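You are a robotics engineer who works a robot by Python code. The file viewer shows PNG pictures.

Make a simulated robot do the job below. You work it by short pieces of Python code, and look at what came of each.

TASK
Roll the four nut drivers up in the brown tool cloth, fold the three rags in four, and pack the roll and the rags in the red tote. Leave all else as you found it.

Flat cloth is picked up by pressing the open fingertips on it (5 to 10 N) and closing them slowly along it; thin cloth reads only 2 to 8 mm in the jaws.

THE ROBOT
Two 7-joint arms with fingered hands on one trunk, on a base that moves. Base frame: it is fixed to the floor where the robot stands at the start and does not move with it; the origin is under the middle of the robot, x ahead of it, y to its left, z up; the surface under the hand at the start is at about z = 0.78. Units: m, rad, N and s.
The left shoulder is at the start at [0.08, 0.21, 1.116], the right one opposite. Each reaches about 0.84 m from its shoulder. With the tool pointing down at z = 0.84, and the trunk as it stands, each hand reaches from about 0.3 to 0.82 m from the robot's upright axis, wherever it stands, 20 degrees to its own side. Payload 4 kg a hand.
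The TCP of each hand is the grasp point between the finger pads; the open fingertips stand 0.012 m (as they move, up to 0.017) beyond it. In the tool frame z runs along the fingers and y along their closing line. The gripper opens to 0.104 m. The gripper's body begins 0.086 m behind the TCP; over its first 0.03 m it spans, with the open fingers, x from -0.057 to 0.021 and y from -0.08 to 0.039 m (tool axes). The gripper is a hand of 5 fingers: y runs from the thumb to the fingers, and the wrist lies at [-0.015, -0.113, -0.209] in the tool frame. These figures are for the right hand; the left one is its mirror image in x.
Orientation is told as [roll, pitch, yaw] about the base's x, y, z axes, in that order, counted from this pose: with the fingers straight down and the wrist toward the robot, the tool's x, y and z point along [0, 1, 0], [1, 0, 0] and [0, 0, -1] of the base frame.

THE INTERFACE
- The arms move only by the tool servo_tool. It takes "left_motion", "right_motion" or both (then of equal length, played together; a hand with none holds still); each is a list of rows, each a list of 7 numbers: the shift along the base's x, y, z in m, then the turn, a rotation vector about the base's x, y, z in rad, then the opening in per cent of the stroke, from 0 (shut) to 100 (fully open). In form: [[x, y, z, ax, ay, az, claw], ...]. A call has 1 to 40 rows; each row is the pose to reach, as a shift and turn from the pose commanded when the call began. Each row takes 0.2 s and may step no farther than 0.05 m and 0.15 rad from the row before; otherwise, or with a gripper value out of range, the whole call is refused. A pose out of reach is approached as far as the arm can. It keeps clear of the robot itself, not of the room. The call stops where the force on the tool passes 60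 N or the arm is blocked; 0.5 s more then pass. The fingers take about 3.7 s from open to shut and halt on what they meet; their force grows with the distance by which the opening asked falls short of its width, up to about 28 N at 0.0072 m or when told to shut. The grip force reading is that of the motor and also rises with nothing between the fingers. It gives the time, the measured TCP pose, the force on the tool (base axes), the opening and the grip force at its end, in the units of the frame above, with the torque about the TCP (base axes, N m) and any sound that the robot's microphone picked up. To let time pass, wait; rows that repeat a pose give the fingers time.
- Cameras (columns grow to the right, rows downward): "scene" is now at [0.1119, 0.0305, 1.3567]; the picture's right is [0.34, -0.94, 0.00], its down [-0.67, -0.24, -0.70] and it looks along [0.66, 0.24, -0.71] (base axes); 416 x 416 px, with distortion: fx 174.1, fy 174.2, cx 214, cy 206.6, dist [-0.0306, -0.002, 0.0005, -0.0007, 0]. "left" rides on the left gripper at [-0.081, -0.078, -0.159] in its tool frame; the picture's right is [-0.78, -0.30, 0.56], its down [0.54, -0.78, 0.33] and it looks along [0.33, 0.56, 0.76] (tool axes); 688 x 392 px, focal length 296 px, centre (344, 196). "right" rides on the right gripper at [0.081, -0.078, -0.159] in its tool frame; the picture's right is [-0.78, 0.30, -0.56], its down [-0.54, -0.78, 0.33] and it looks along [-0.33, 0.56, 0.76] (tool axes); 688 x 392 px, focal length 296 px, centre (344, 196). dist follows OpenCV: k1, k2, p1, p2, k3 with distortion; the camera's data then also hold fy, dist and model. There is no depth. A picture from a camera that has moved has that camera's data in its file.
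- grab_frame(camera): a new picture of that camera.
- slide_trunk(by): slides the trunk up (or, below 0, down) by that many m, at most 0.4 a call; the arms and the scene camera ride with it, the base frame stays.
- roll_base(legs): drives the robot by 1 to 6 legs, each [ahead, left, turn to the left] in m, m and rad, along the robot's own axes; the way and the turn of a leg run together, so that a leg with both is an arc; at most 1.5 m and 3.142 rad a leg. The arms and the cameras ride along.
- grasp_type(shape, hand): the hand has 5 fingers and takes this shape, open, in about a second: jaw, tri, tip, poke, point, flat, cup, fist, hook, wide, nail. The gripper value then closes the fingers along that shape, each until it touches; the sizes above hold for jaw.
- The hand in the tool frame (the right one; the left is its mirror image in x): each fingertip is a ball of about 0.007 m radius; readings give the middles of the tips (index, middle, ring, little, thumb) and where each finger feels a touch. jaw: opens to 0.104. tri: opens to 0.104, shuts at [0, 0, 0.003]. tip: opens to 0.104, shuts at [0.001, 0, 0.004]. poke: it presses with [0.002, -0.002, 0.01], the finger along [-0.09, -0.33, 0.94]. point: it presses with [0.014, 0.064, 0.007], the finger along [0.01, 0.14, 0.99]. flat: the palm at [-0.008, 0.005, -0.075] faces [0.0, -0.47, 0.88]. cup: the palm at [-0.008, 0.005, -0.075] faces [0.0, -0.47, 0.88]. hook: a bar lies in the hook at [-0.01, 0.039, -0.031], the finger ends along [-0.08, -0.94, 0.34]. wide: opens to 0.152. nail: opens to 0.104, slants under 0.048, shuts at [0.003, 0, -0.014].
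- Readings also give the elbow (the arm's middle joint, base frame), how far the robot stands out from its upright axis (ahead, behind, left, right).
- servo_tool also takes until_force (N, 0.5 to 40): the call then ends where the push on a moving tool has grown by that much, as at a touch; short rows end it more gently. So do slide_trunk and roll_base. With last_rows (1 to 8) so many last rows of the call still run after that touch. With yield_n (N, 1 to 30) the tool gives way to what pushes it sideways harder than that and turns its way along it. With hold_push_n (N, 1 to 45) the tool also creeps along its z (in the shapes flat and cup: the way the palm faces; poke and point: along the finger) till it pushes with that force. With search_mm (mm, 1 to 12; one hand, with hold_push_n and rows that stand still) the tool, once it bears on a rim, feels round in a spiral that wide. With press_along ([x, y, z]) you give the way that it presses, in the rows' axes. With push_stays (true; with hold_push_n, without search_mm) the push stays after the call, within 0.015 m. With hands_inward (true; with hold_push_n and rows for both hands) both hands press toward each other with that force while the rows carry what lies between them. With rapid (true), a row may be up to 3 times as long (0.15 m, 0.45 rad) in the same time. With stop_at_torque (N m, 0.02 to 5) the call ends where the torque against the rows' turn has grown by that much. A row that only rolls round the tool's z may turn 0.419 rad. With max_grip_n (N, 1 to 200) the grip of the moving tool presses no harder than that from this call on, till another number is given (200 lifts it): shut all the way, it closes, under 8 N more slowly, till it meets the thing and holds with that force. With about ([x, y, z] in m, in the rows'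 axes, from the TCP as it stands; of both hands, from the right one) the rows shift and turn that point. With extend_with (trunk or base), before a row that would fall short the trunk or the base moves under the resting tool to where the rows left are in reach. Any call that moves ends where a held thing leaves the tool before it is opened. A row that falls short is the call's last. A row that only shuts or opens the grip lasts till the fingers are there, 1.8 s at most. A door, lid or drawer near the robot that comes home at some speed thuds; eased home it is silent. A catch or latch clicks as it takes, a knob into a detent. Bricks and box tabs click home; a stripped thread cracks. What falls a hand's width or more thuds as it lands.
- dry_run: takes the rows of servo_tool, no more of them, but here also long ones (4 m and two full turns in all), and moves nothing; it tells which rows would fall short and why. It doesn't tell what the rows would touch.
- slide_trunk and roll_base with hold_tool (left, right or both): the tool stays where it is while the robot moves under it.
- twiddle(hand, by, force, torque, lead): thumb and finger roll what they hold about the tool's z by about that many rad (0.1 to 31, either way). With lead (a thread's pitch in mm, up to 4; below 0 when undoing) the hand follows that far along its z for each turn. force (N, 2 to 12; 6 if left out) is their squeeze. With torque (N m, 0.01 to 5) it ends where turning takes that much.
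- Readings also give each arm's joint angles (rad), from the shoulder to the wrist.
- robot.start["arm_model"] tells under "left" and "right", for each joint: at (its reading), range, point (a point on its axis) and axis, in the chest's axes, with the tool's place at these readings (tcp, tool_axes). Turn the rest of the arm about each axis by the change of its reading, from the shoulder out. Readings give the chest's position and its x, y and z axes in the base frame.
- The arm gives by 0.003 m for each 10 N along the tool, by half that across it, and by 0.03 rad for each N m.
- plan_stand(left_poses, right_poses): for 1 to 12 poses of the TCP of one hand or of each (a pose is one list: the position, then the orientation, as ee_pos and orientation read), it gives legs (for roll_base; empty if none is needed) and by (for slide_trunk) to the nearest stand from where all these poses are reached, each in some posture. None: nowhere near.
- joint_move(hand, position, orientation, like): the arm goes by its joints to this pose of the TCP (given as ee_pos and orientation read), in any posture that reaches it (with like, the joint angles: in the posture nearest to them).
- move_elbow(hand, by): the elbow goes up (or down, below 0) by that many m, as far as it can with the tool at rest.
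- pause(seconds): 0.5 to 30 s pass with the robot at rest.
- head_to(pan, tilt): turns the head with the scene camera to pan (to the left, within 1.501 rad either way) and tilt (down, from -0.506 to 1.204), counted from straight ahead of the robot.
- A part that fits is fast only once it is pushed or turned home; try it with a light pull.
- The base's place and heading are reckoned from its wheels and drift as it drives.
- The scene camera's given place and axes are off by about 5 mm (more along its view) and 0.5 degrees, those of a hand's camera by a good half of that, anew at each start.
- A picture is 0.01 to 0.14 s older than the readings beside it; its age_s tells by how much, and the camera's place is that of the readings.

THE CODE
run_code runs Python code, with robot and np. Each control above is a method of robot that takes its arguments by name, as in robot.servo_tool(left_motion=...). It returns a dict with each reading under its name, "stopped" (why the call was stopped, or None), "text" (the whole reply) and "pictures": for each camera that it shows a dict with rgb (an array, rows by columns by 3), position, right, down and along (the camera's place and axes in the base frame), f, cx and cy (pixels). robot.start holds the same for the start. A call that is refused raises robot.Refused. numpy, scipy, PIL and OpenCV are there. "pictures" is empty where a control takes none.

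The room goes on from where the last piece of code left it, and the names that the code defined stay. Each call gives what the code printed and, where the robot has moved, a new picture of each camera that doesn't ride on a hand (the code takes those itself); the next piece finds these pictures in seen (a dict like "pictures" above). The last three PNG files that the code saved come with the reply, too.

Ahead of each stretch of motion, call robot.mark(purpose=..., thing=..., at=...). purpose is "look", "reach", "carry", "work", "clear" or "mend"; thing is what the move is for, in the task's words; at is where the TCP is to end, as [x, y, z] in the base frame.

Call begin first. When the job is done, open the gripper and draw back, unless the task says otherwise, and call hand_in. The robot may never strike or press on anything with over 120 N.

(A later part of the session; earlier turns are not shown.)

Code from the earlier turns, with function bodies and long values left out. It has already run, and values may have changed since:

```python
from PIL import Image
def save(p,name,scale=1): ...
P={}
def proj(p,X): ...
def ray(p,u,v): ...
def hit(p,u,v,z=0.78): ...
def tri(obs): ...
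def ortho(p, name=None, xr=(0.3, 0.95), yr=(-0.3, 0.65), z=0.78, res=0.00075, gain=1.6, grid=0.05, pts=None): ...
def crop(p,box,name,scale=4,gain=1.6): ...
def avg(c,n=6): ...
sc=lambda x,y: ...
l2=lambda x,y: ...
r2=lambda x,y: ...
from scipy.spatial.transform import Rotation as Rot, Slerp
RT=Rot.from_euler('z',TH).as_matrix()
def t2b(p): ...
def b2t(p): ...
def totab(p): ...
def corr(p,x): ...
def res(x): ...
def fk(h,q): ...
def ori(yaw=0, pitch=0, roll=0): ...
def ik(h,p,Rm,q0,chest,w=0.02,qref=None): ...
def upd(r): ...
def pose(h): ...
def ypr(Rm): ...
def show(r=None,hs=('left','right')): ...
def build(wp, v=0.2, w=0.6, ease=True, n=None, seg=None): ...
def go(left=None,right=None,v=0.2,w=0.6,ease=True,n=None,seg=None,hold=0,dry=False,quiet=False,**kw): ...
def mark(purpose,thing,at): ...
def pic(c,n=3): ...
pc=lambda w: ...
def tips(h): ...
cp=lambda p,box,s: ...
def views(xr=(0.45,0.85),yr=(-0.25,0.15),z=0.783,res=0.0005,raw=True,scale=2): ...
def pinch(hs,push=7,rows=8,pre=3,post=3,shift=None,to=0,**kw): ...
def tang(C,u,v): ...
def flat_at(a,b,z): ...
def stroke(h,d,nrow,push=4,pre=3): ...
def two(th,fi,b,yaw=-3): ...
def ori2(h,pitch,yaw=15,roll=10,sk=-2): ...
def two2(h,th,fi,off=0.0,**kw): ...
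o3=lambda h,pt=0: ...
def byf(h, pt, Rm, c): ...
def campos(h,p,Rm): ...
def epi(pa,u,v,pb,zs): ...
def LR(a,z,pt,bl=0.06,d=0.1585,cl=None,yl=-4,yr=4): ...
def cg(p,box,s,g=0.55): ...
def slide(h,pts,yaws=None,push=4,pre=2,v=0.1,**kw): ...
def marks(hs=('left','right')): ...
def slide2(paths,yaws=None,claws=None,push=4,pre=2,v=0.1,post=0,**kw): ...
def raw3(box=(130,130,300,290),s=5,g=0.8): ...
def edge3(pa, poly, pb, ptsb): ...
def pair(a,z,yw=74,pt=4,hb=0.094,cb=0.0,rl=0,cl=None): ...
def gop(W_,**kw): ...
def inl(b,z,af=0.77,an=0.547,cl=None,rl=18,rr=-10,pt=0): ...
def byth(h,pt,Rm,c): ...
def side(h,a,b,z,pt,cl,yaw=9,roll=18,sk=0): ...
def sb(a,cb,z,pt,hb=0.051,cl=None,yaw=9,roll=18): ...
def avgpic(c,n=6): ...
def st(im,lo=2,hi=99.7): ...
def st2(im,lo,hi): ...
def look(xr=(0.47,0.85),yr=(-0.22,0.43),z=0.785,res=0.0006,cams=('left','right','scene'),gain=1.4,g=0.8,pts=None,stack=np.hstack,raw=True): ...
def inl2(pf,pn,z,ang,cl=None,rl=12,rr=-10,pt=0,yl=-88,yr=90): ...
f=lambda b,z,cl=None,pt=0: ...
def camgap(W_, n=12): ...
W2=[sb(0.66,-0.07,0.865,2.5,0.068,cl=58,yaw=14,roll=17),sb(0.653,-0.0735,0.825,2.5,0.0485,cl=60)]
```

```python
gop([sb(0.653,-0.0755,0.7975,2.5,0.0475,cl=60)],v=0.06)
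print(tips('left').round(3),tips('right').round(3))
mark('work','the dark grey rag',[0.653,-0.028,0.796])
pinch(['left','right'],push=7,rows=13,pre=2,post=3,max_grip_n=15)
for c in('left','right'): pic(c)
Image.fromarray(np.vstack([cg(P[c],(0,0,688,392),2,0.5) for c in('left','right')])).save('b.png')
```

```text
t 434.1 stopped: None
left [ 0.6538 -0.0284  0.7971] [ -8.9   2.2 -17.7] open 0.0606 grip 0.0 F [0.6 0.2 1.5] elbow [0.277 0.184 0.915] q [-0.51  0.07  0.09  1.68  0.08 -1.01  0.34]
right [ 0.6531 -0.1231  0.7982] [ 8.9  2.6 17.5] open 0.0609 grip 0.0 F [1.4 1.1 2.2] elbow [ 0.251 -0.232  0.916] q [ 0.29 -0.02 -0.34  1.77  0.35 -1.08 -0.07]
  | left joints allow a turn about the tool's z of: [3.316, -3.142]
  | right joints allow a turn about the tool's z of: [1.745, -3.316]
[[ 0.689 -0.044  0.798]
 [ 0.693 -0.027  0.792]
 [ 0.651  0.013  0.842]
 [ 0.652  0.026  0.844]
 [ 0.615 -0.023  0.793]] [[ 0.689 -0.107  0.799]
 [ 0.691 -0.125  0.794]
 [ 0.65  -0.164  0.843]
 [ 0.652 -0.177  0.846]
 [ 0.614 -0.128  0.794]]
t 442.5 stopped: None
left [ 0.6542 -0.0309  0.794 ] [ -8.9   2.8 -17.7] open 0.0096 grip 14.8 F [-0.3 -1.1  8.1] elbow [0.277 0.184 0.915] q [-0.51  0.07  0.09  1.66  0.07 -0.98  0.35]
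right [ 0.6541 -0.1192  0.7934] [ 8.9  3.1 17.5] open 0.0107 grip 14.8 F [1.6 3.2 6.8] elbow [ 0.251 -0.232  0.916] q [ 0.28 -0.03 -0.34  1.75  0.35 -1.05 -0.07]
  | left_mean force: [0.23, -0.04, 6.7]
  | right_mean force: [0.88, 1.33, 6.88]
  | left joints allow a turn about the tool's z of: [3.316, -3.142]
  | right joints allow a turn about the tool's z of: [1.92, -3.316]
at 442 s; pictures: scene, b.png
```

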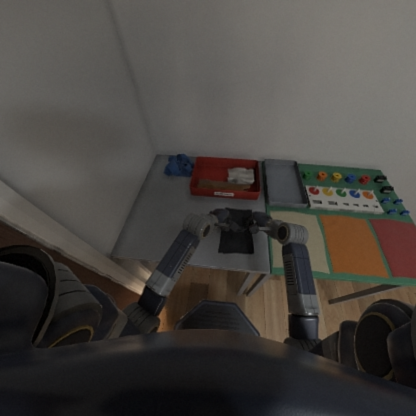

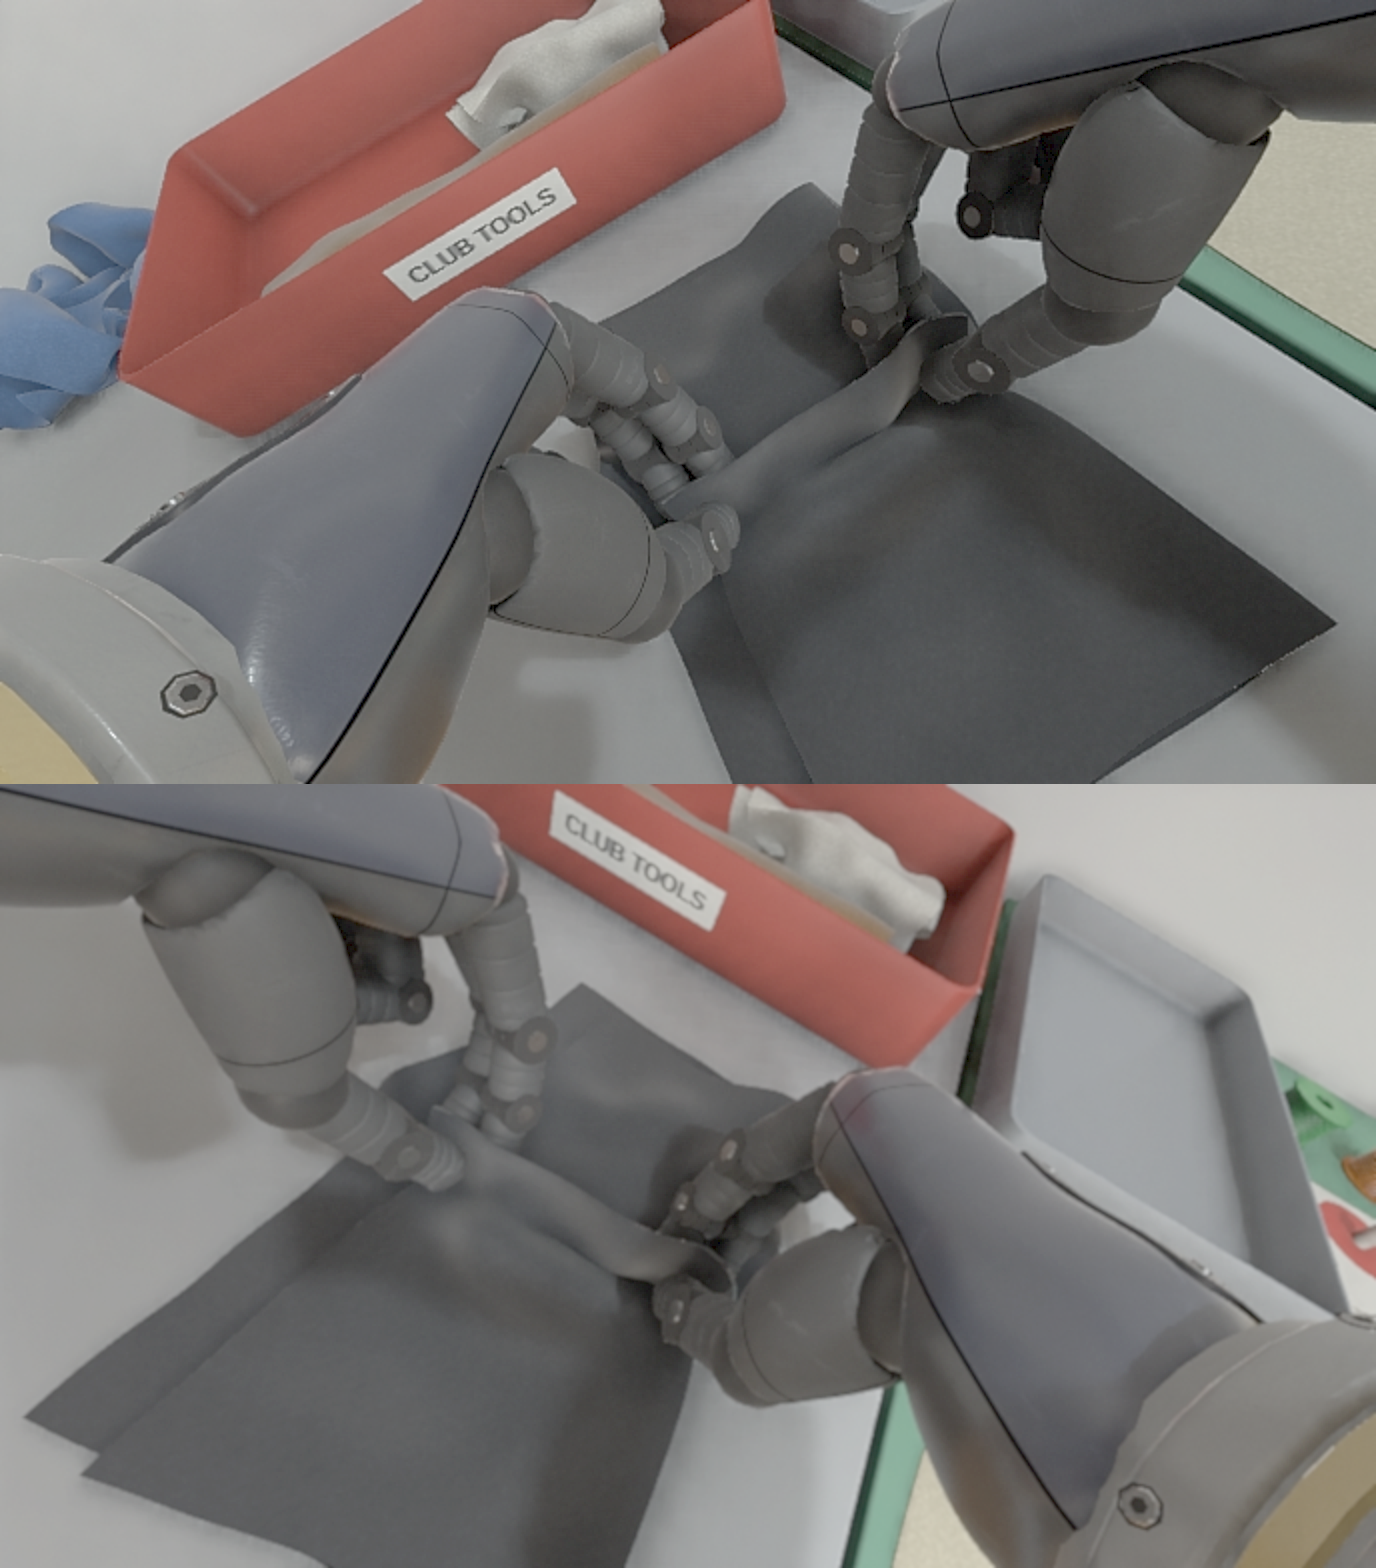

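```python
mark('work','the dark grey rag',[0.67,-0.02,0.94])
gop([sb(0.654,-0.075,0.84,3,0.0465),sb(0.662,-0.068,0.925,5,0.0475)],v=0.09)
for c in('left','right'): pic(c)
Image.fromarray(np.vstack([cg(P[c],(0,0,688,392),2,0.5) for c in('left','right')])).save('b.png')
pic('scene',5);Image.fromarray(cg(P['scene'],(170,150,300,280),7,0.5)).save('a.png')
```

```text
t 444.7 stopped: None
left [ 0.6609 -0.0216  0.921 ] [ -9.2   4.6 -17.4] open 0.0058 grip 15.2 F [ 0.3 -5.1  0. ] elbow [0.324 0.161 0.92 ] q [-0.48  0.25  0.09  1.93  0.07 -1.4   0.33]
right [ 0.6606 -0.1153  0.9213] [ 9.2  4.4 17.5] open 0.007 grip 15.0 F [ 0.1  6.1 -1.7] elbow [ 0.315 -0.249  0.918] q [ 0.24  0.19 -0.35  2.01  0.33 -1.45  0.15]
  | left joints allow a turn about the tool's z of: [3.665, -3.316]
  | right joints allow a turn about the tool's z of: [1.047, -3.665]
at 446 s; pictures: scene, b.png, a.png
```

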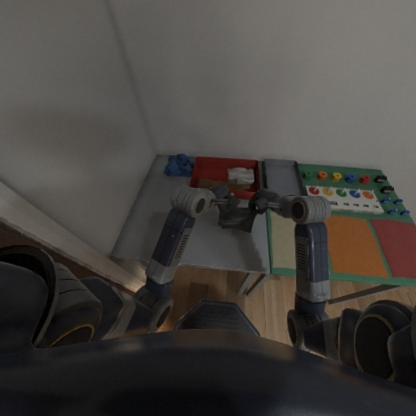

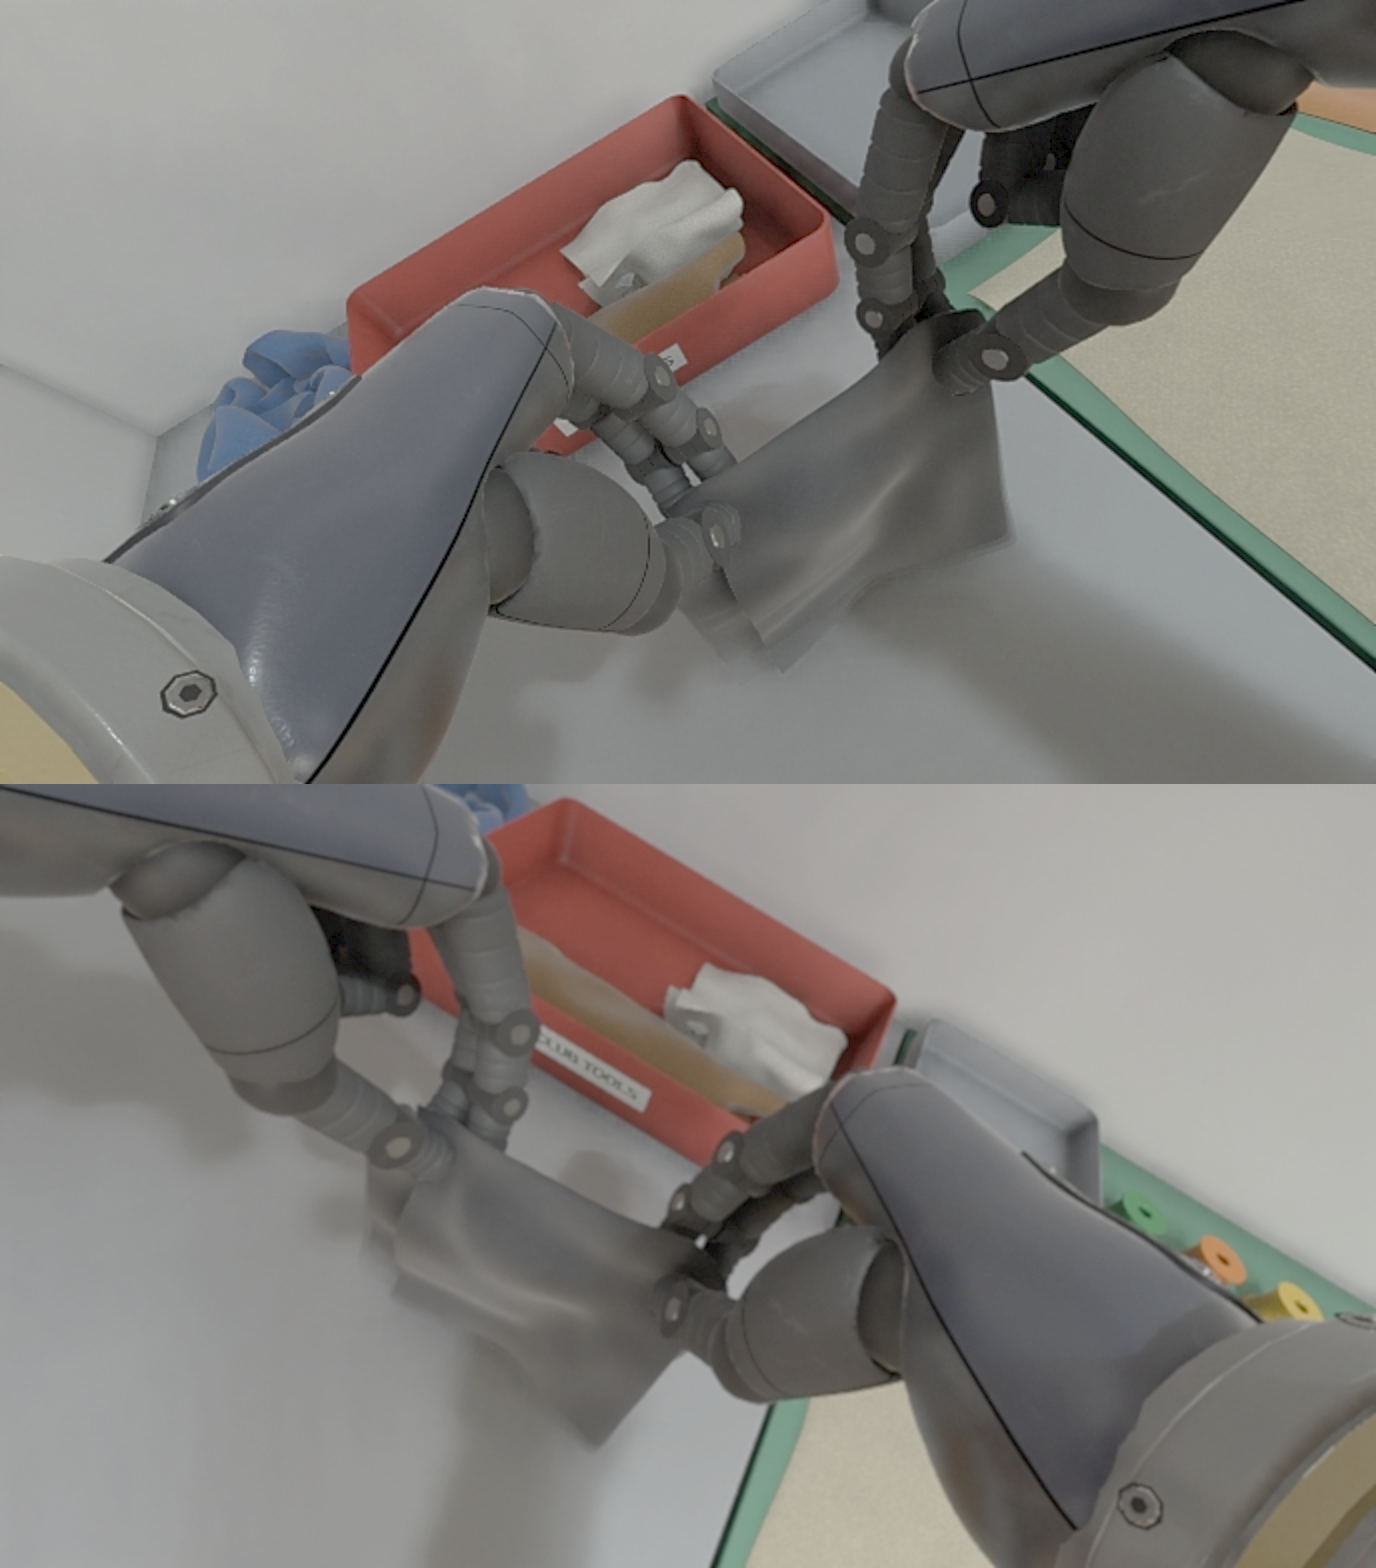

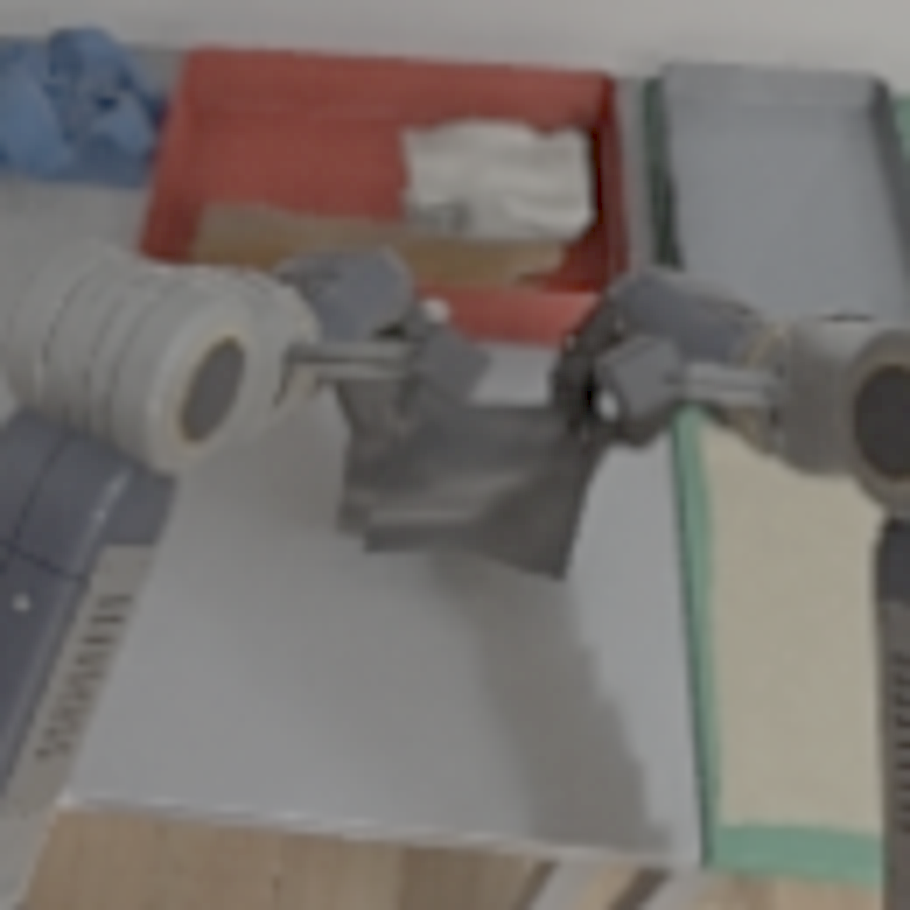

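```python
def carry(cb,amax,hb=0.047):
    return [sb(0.71,-0.045,0.96,7,hb),sb(0.86,0.03,0.968,18,hb),sb(amax-0.015,cb,0.945,31,hb,roll=17.5),sb(amax,cb,0.908,34,hb,roll=17.5)]
for am in (1.012,1.02): gop(carry(0.055,am),v=0.17,dry=True)
print(camgap(carry(0.055,1.012)))
```

```text
14 rows; every row is in reach
left fingertips at the last pose, as now bent (base frame): [[0.977, 0.311, 0.912], [0.975, 0.328, 0.908], [0.929, 0.356, 0.955], [0.926, 0.369, 0.956], [0.963, 0.318, 0.904]]
right fingertips at the last pose, as now bent (base frame): [[0.993, 0.239, 0.913], [1.0, 0.222, 0.909], [0.968, 0.177, 0.955], [0.971, 0.164, 0.957], [0.983, 0.226, 0.905]]
14 rows; right hand would fall short: row 14 (row 14: the arm is stretched; short by 0.014 m and 0.017 rad; the last pose is in reach with the trunk moved by -0.05 m; with extend_with the robot looks for a place from which the rows are in reach)
left fingertips at the last pose, as now bent (base frame): [[0.984, 0.313, 0.912], [0.983, 0.329, 0.908], [0.937, 0.358, 0.955], [0.934, 0.371, 0.956], [0.971, 0.319, 0.904]]
right fingertips at the last pose, as now bent (base frame): [[1.001, 0.24, 0.913], [1.008, 0.224, 0.909], [0.976, 0.178, 0.955], [0.979, 0.166, 0.957], [0.991, 0.228, 0.905]]
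[0.064 0.063 0.063 0.063 0.063 0.063 0.063 0.063 0.063 0.062 0.062 0.061 0.06  0.06  0.06 ]
at 446 s; pictures: scene
```

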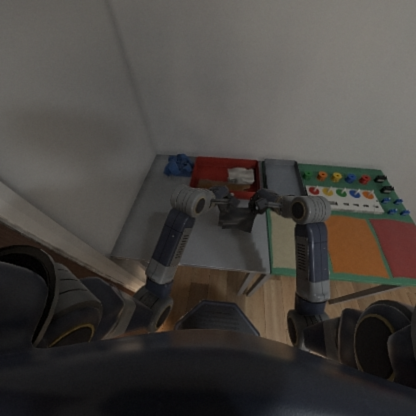

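```python
def carry(cb,amax,hb=0.0465,r=18.3):
    return [sb(0.71,-0.045,0.96,7,hb,roll=r),sb(0.86,0.03,0.968,18,hb,roll=r),sb(amax-0.015,cb,0.945,31,hb,roll=r),sb(amax,cb,0.905,34,hb,roll=r)]
print(camgap(carry(0.055,1.011)))
mark('carry','the dark grey rag',[0.945,0.10,0.82])
gop(carry(0.055,1.011),v=0.15)
for c in('left','right'): pic(c)
Image.fromarray(np.vstack([cg(P[c],(0,0,688,392),2,0.5) for c in('left','right')])).save('b.png')
```

```text
[0.064 0.064 0.064 0.064 0.064 0.064 0.064 0.064 0.064 0.064 0.064 0.064 0.064 0.064 0.064]
t 451.0 stopped: None
left [1.0121 0.1028 0.9036] [-11.1  33.3 -11.8] open 0.0055 grip 14.9 F [-2.8 -3.1  0.9] elbow [0.519 0.171 1.04 ] q [-0.04  1.01  0.29  0.42  0.9  -0.46 -1.08]
right [1.0139 0.009  0.9032] [10.4 33.6 12.6] open 0.007 grip 14.8 F [ 0.8  4.5 -1.3] elbow [ 0.535 -0.157  1.081] q [-0.27  1.17  0.19  0.1   1.22 -0.11 -1.24]
  | left joints allow a turn about the tool's z of: [0.175, 0.0]
  | right joints allow a turn about the tool's z of: [0.0, 0.0]
at 451 s; pictures: scene, b.png
```

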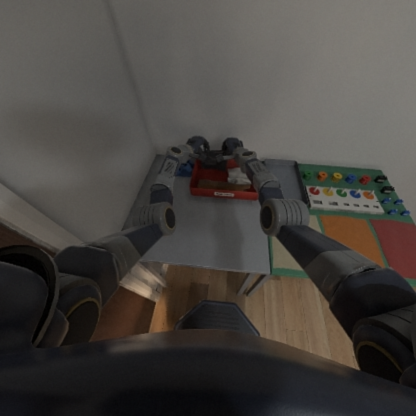

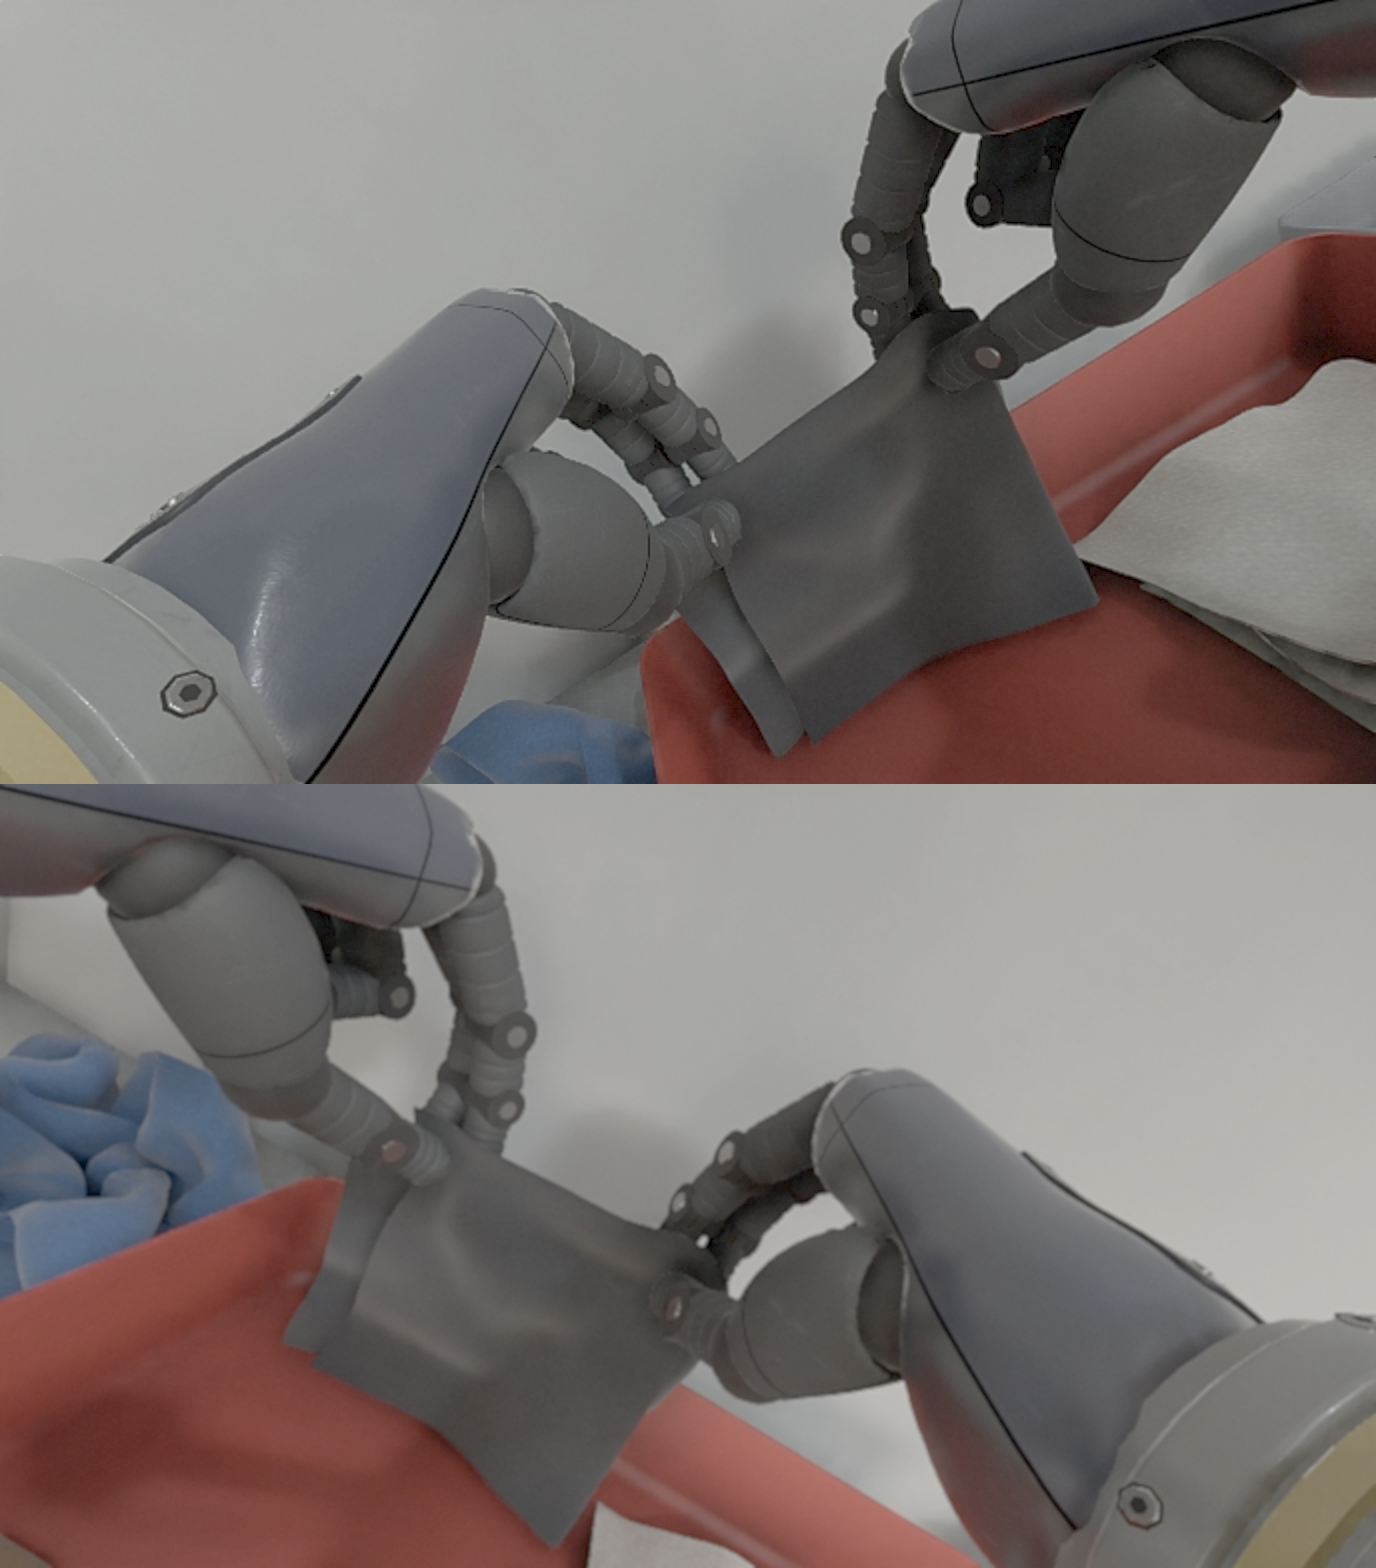

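```python
pic('left',8);pic('right',8)
Image.fromarray(cg(P['left'],(510,230,688,392),7,0.45)).save('a.png')
for nm,(u,v) in dict(top=(1080,560),c2=(1143,587),c3=(1265,633)).items(): print(nm,hit(P['left'],u/2,v/2,0.787))
print(tri([(P['left'],1098/2,603/2),(P['right'],553/2,(1547-784)/2)]))
print(tri([(P['left'],812/2,743/2),(P['right'],316/2,(1366-784)/2)]))
print(tri([(P['left'],779/2,757/2),(P['right'],285/2,(1342-784)/2)]))
```

```text
top [ 1.0123 -0.0109  0.787 ]
c2 [ 0.9901 -0.0166  0.787 ]
c3 [ 0.9579 -0.0271  0.787 ]
(array([ 0.9997, -0.0036,  0.7821]), [array([-2. , -2.5]), array([-1.6,  2.7])])
(array([1.0255, 0.1208, 0.7652]), [array([-1.2, -2.5]), array([-1.9,  2. ])])
(array([1.0222, 0.135 , 0.7726]), [array([-1. , -2.2]), array([-1.7,  1.7])])
at 451 s; pictures: a.png
```

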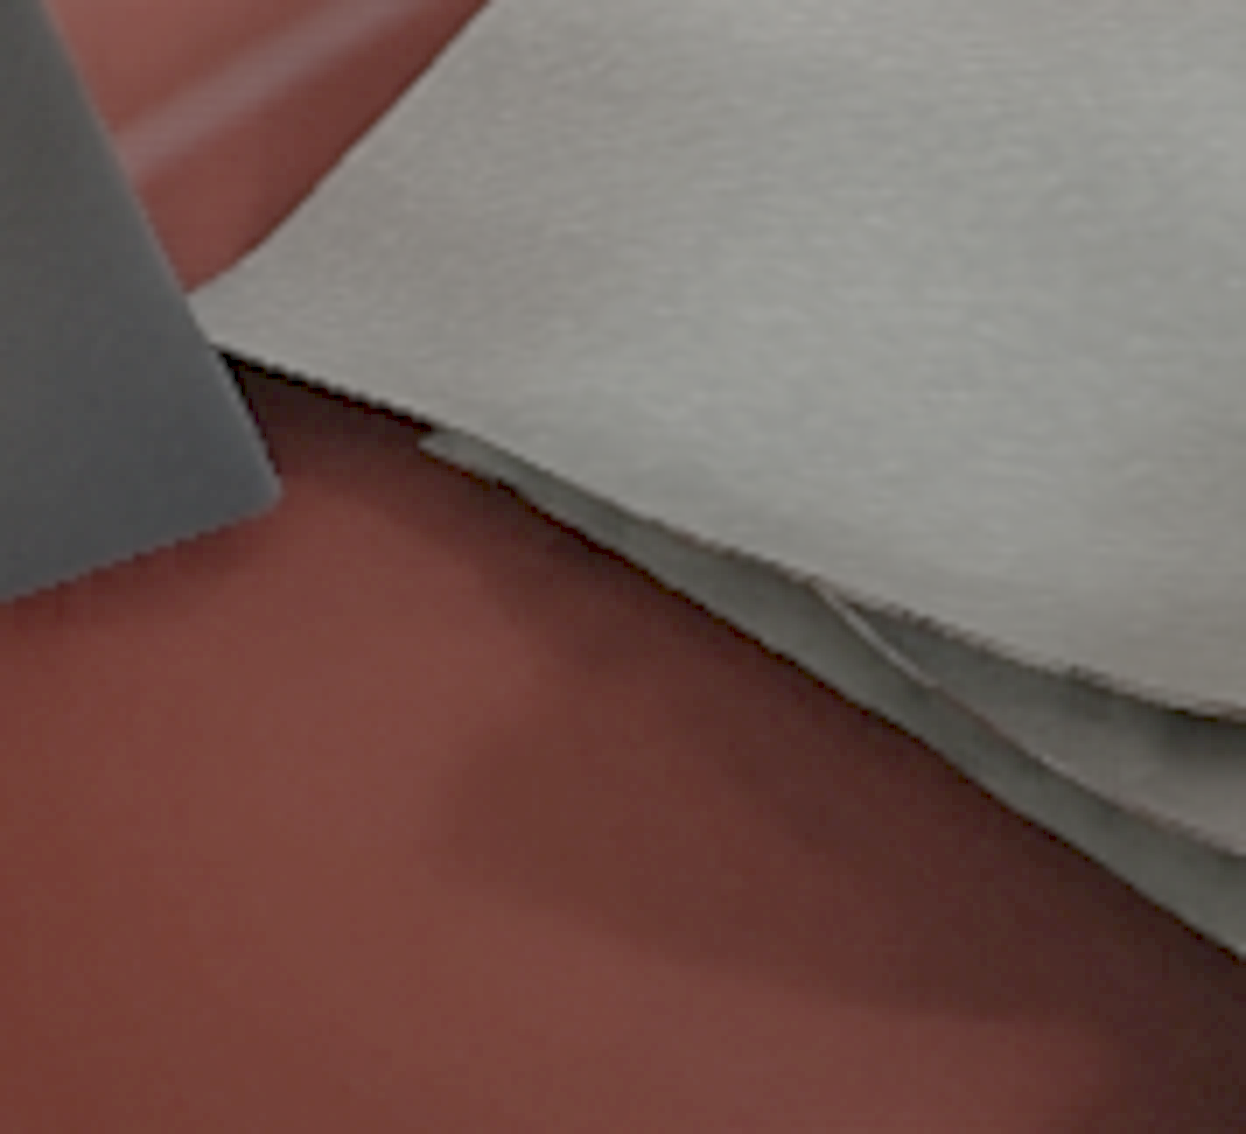

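```python
g=lambda a,z,pt,cl=None,hb=0.0465,cb=0.055,r=18.3: sb(a,cb,z,pt,hb,cl=cl,roll=r)
gop([g(1.003,0.892,34),g(0.975,0.868,30),g(0.953,0.843,20),g(0.94,0.821,8)],v=0.06)
look(xr=(0.8,1.08),yr=(-0.08,0.2),z=0.79,res=0.0004,cams=('left','right'),gain=2.2,g=0.5)
```

```text
t 454.1 stopped: None
left [0.9402 0.1016 0.821 ] [ -8.8   7.9 -17.5] open 0.0055 grip 15.0 F [-1.6 -3.   1.5] elbow [0.512 0.175 1.03 ] q [-0.03  0.97  0.22  0.45  0.42 -0.75 -0.45]
right [0.9393 0.008  0.8219] [ 9.   8.  16.8] open 0.007 grip 14.8 F [0.3 3.5 0.7] elbow [ 0.521 -0.151  1.059] q [-0.3   1.08  0.28  0.24  0.1  -0.52 -0.08]
  | left joints allow a turn about the tool's z of: [0.349, -1.047]
  | right joints allow a turn about the tool's z of: [0.0, 0.0]
at 454 s; pictures: scene, a.png, b.png
```

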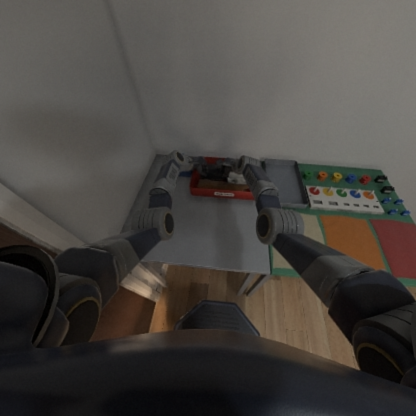

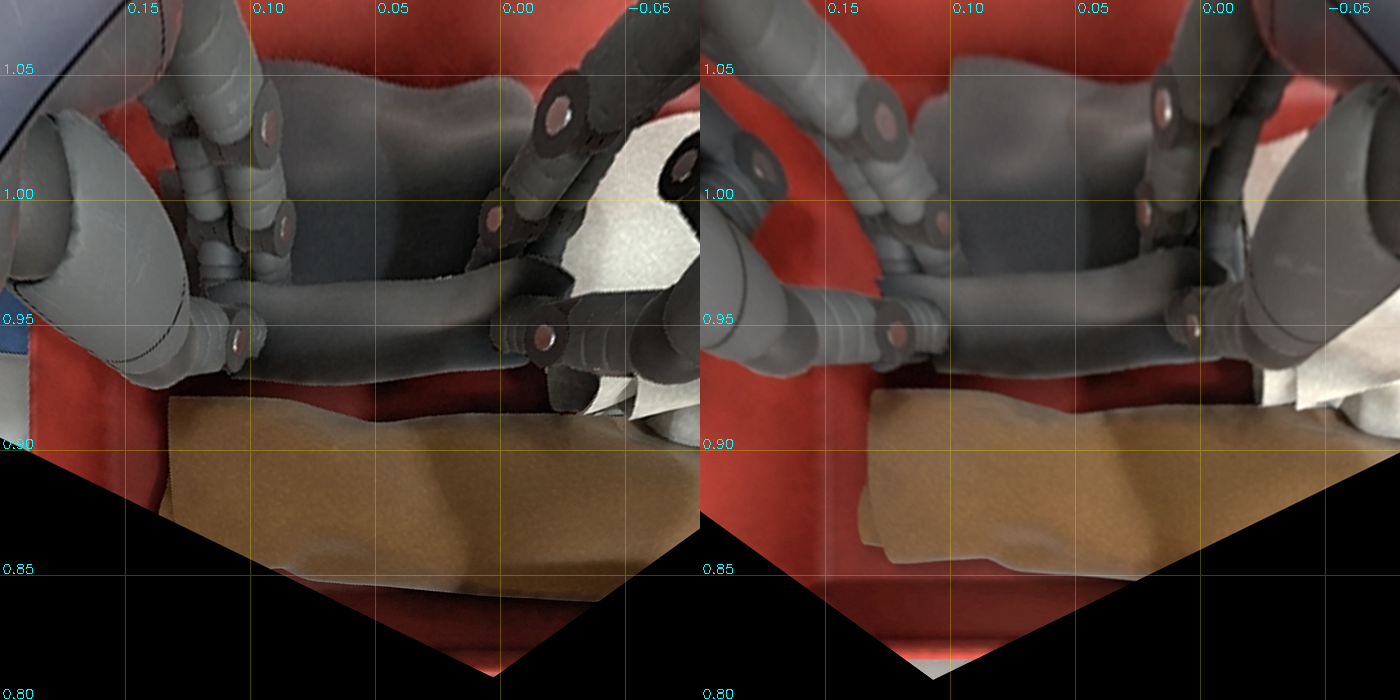

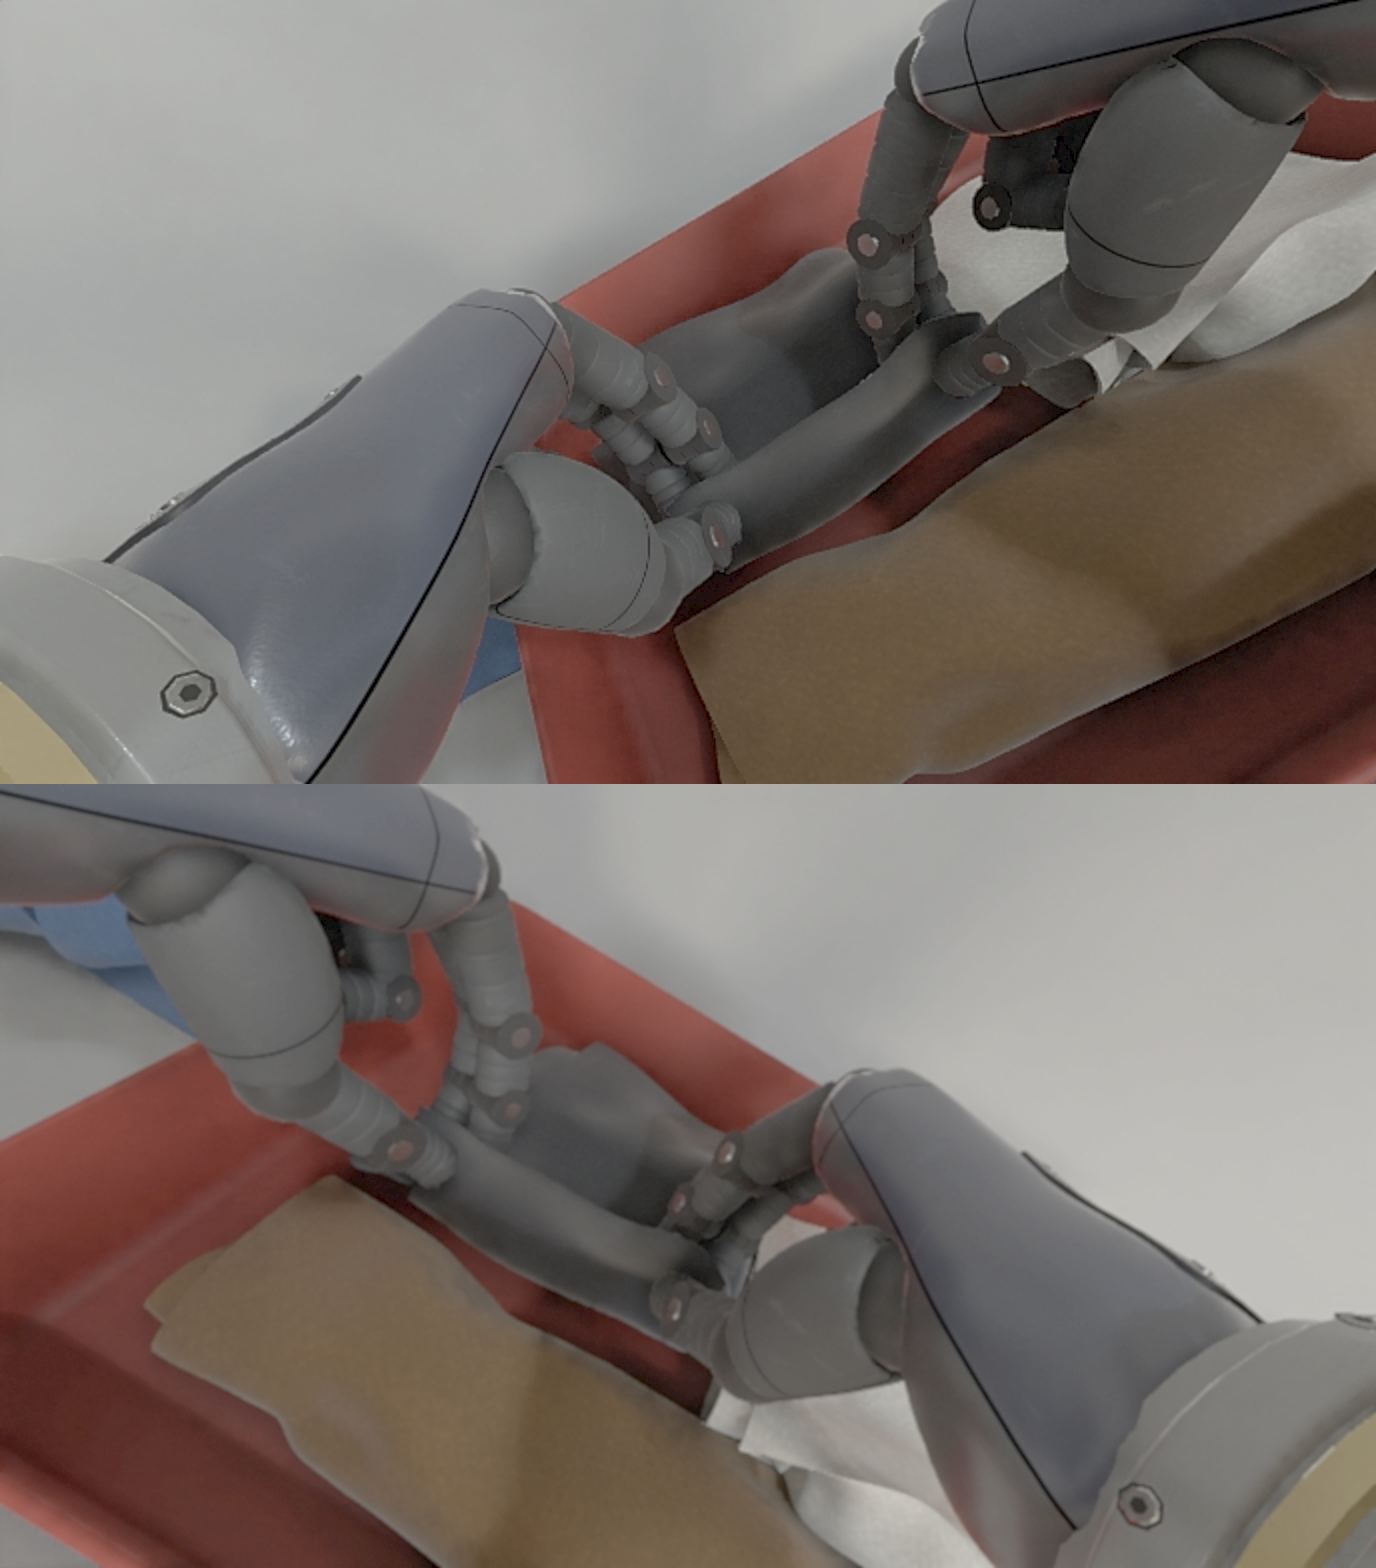

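```python
gop([g(0.929,0.8205,5)],v=0.04)
mark('clear','the dark grey rag',[0.875,0.12,0.925])
gop([g(0.919,0.825,2,24,0.047), g(0.895,0.842,0,32,0.048), sb(0.872,0.06,0.925,4,0.066,cl=30,roll=12)],seg=[1.2,0.6,0.8])
look(xr=(0.8,1.08),yr=(-0.08,0.2),z=0.793,res=0.0004,cams=('left','right'),gain=2.2,g=0.5)
```

```text
t 455.9 stopped: None
left [0.9286 0.1008 0.8207] [ -9.4   5.1 -17.3] open 0.0055 grip 14.9 F [-1.  -1.8  1. ] elbow [0.51  0.175 1.026] q [-0.04  0.95  0.2   0.5   0.38 -0.82 -0.39]
right [0.927  0.0072 0.8216] [ 8.9  5.1 17.4] open 0.007 grip 14.7 F [ 2.   2.8 -0.8] elbow [ 0.516 -0.15   1.051] q [-0.31  1.06  0.28  0.32  0.09 -0.62 -0.04]
  | left joints allow a turn about the tool's z of: [0.349, -1.047]
  | right joints allow a turn about the tool's z of: [0.524, -0.175]
t 459.6 stopped: None
left [0.8711 0.1271 0.9257] [ -8.6   3.9 -11.3] open 0.0307 grip 0.0 F [ 0.4 -1.6  0.2] elbow [0.479 0.175 0.994] q [-0.05  0.81  0.13  1.14  0.22 -1.27 -0.16]
right [ 0.8713 -0.006   0.9256] [ 9.1  3.6 11.7] open 0.031 grip 0.1 F [ 1.  -0.  -0.6] elbow [ 0.479 -0.141  1.012] q [-0.41  0.89  0.21  1.   -0.04 -1.15  0.12]
  | left joints allow a turn about the tool's z of: [1.222, -1.745]
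  | right joints allow a turn about the tool's z of: [1.222, -1.222]
at 460 s; pictures: scene, a.png, b.png
```

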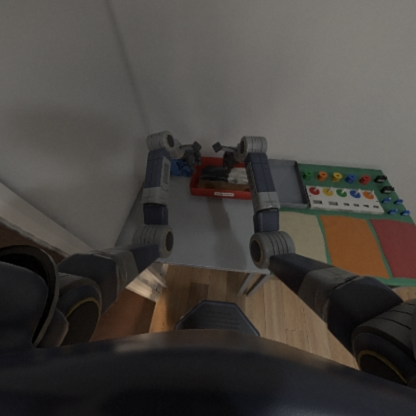

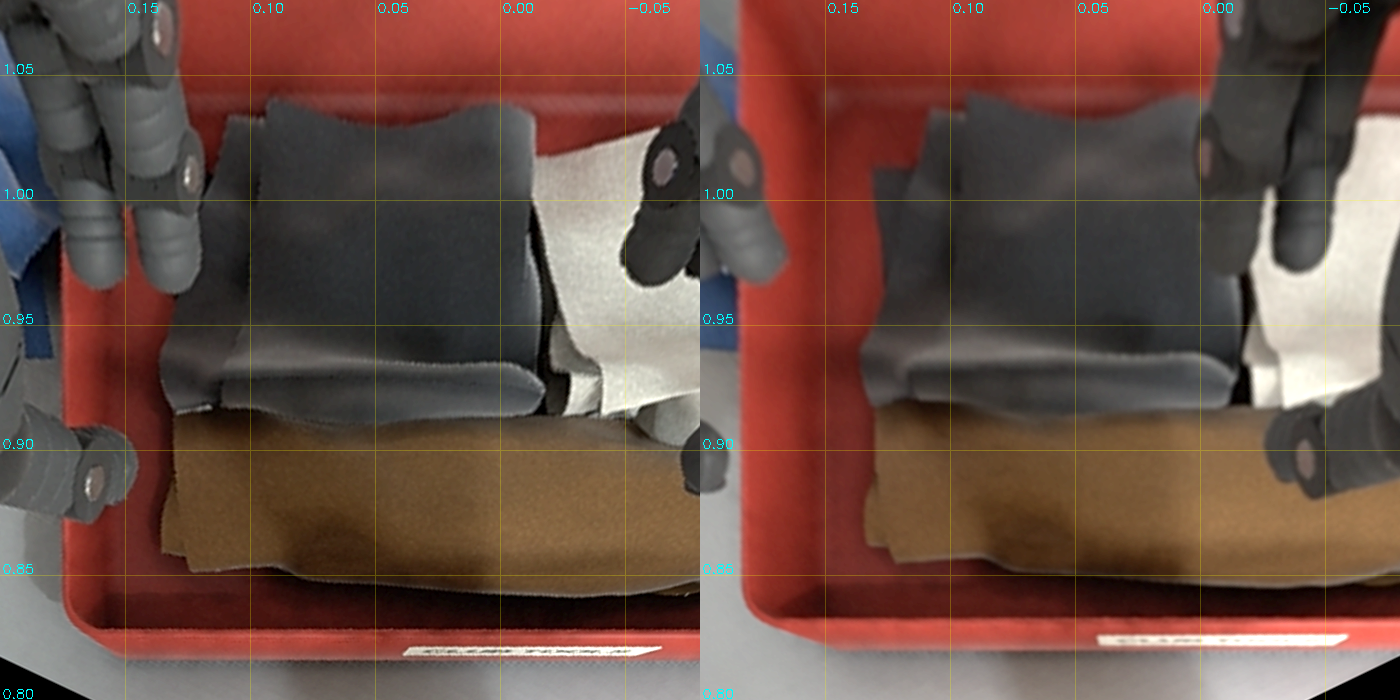

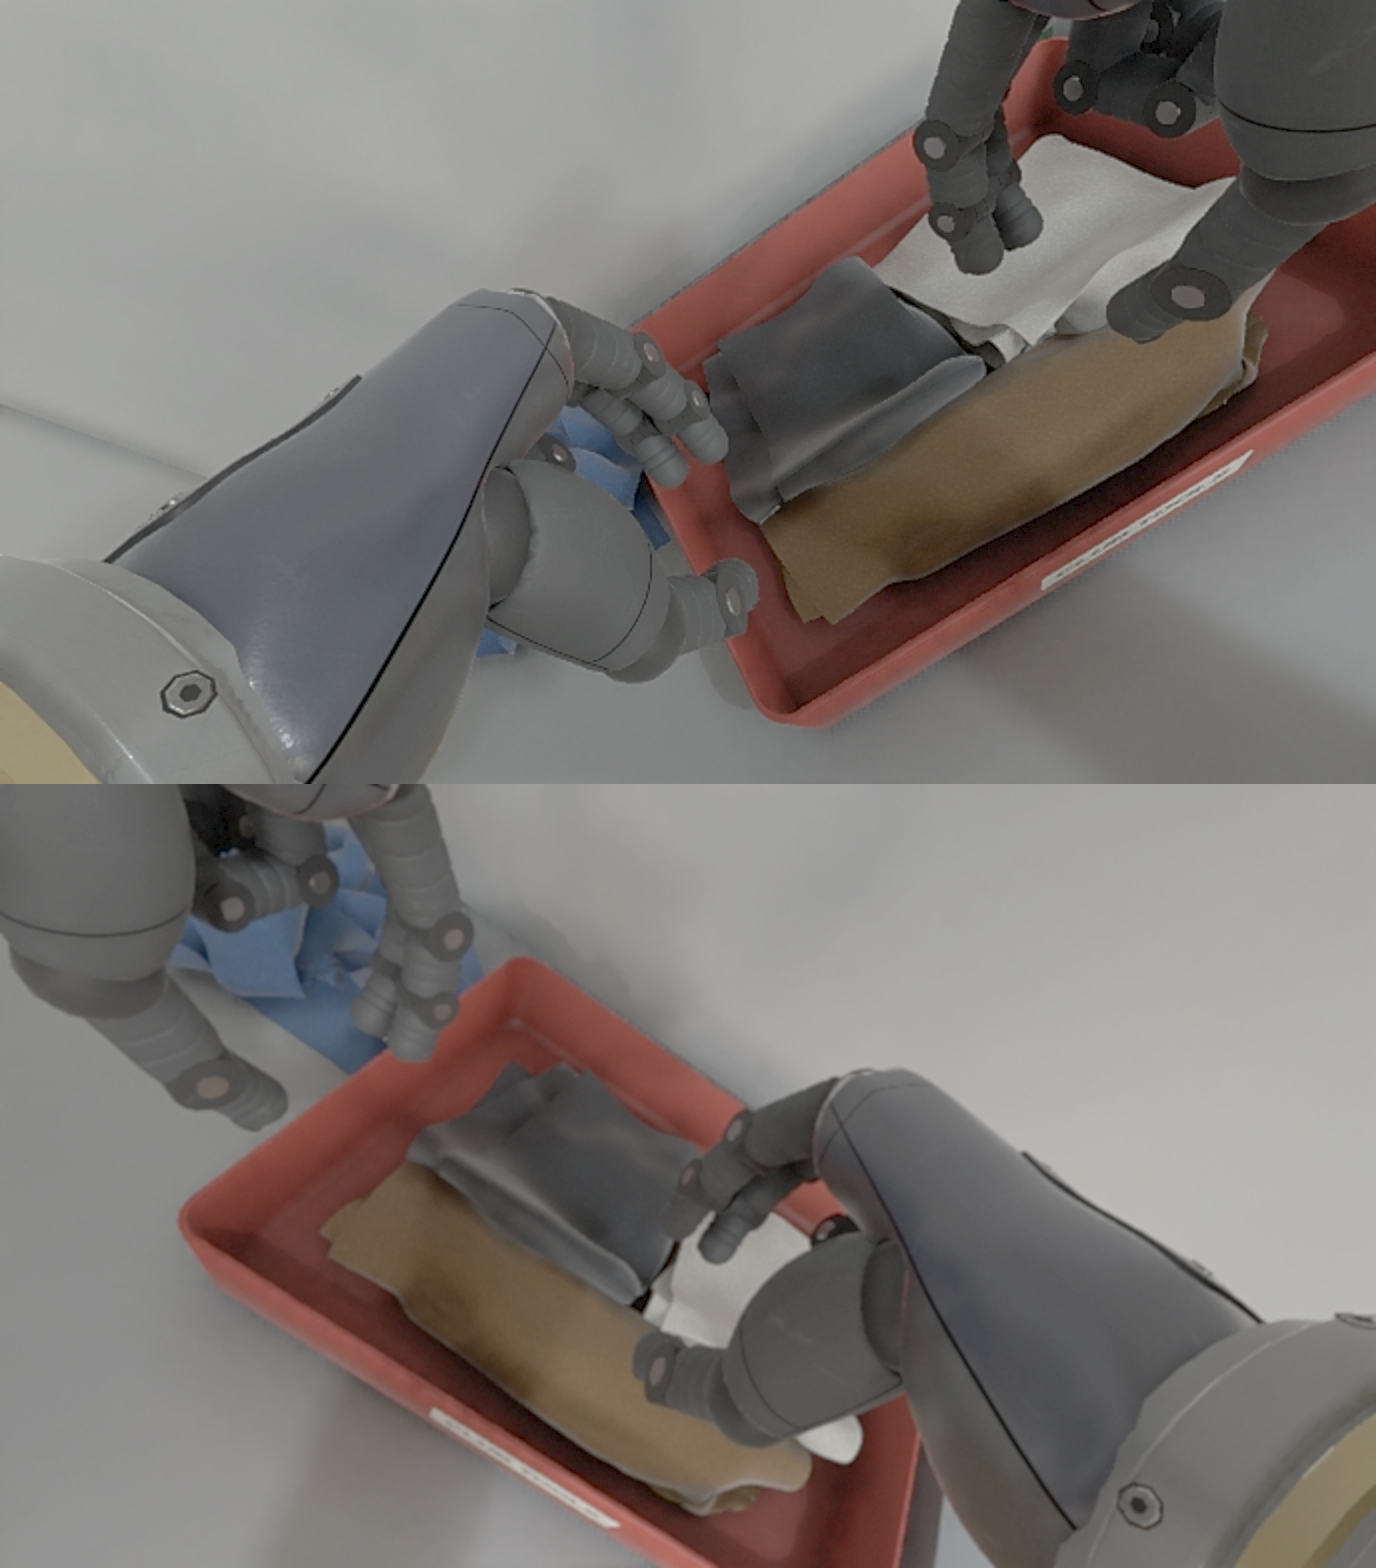

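```python
mark('reach','the blue rag',[0.895,0.225,0.885])
go(left=[(np.array([0.88,0.19,0.915]),ori(-3,4,-5),15),(np.array([0.89,0.235,0.88]),ori(0,5,0),0)],v=0.15)
look(xr=(0.88,1.13),yr=(0.12,0.38),z=0.787,res=0.0004,gain=1.8,g=0.6)
```

```text
t 461.3 stopped: None
left [0.8901 0.2355 0.8798] [-0.4  4.9  0.1] open 0.0012 grip 0.0 F [-2.   0.   0.3] elbow [0.474 0.2   0.989] q [ 0.07  0.78  0.11  1.03  0.05 -1.09 -0.2 ]
  | left joints allow a turn about the tool's z of: [1.047, -1.571]
at 461 s; pictures: scene, a.png, b.png
```

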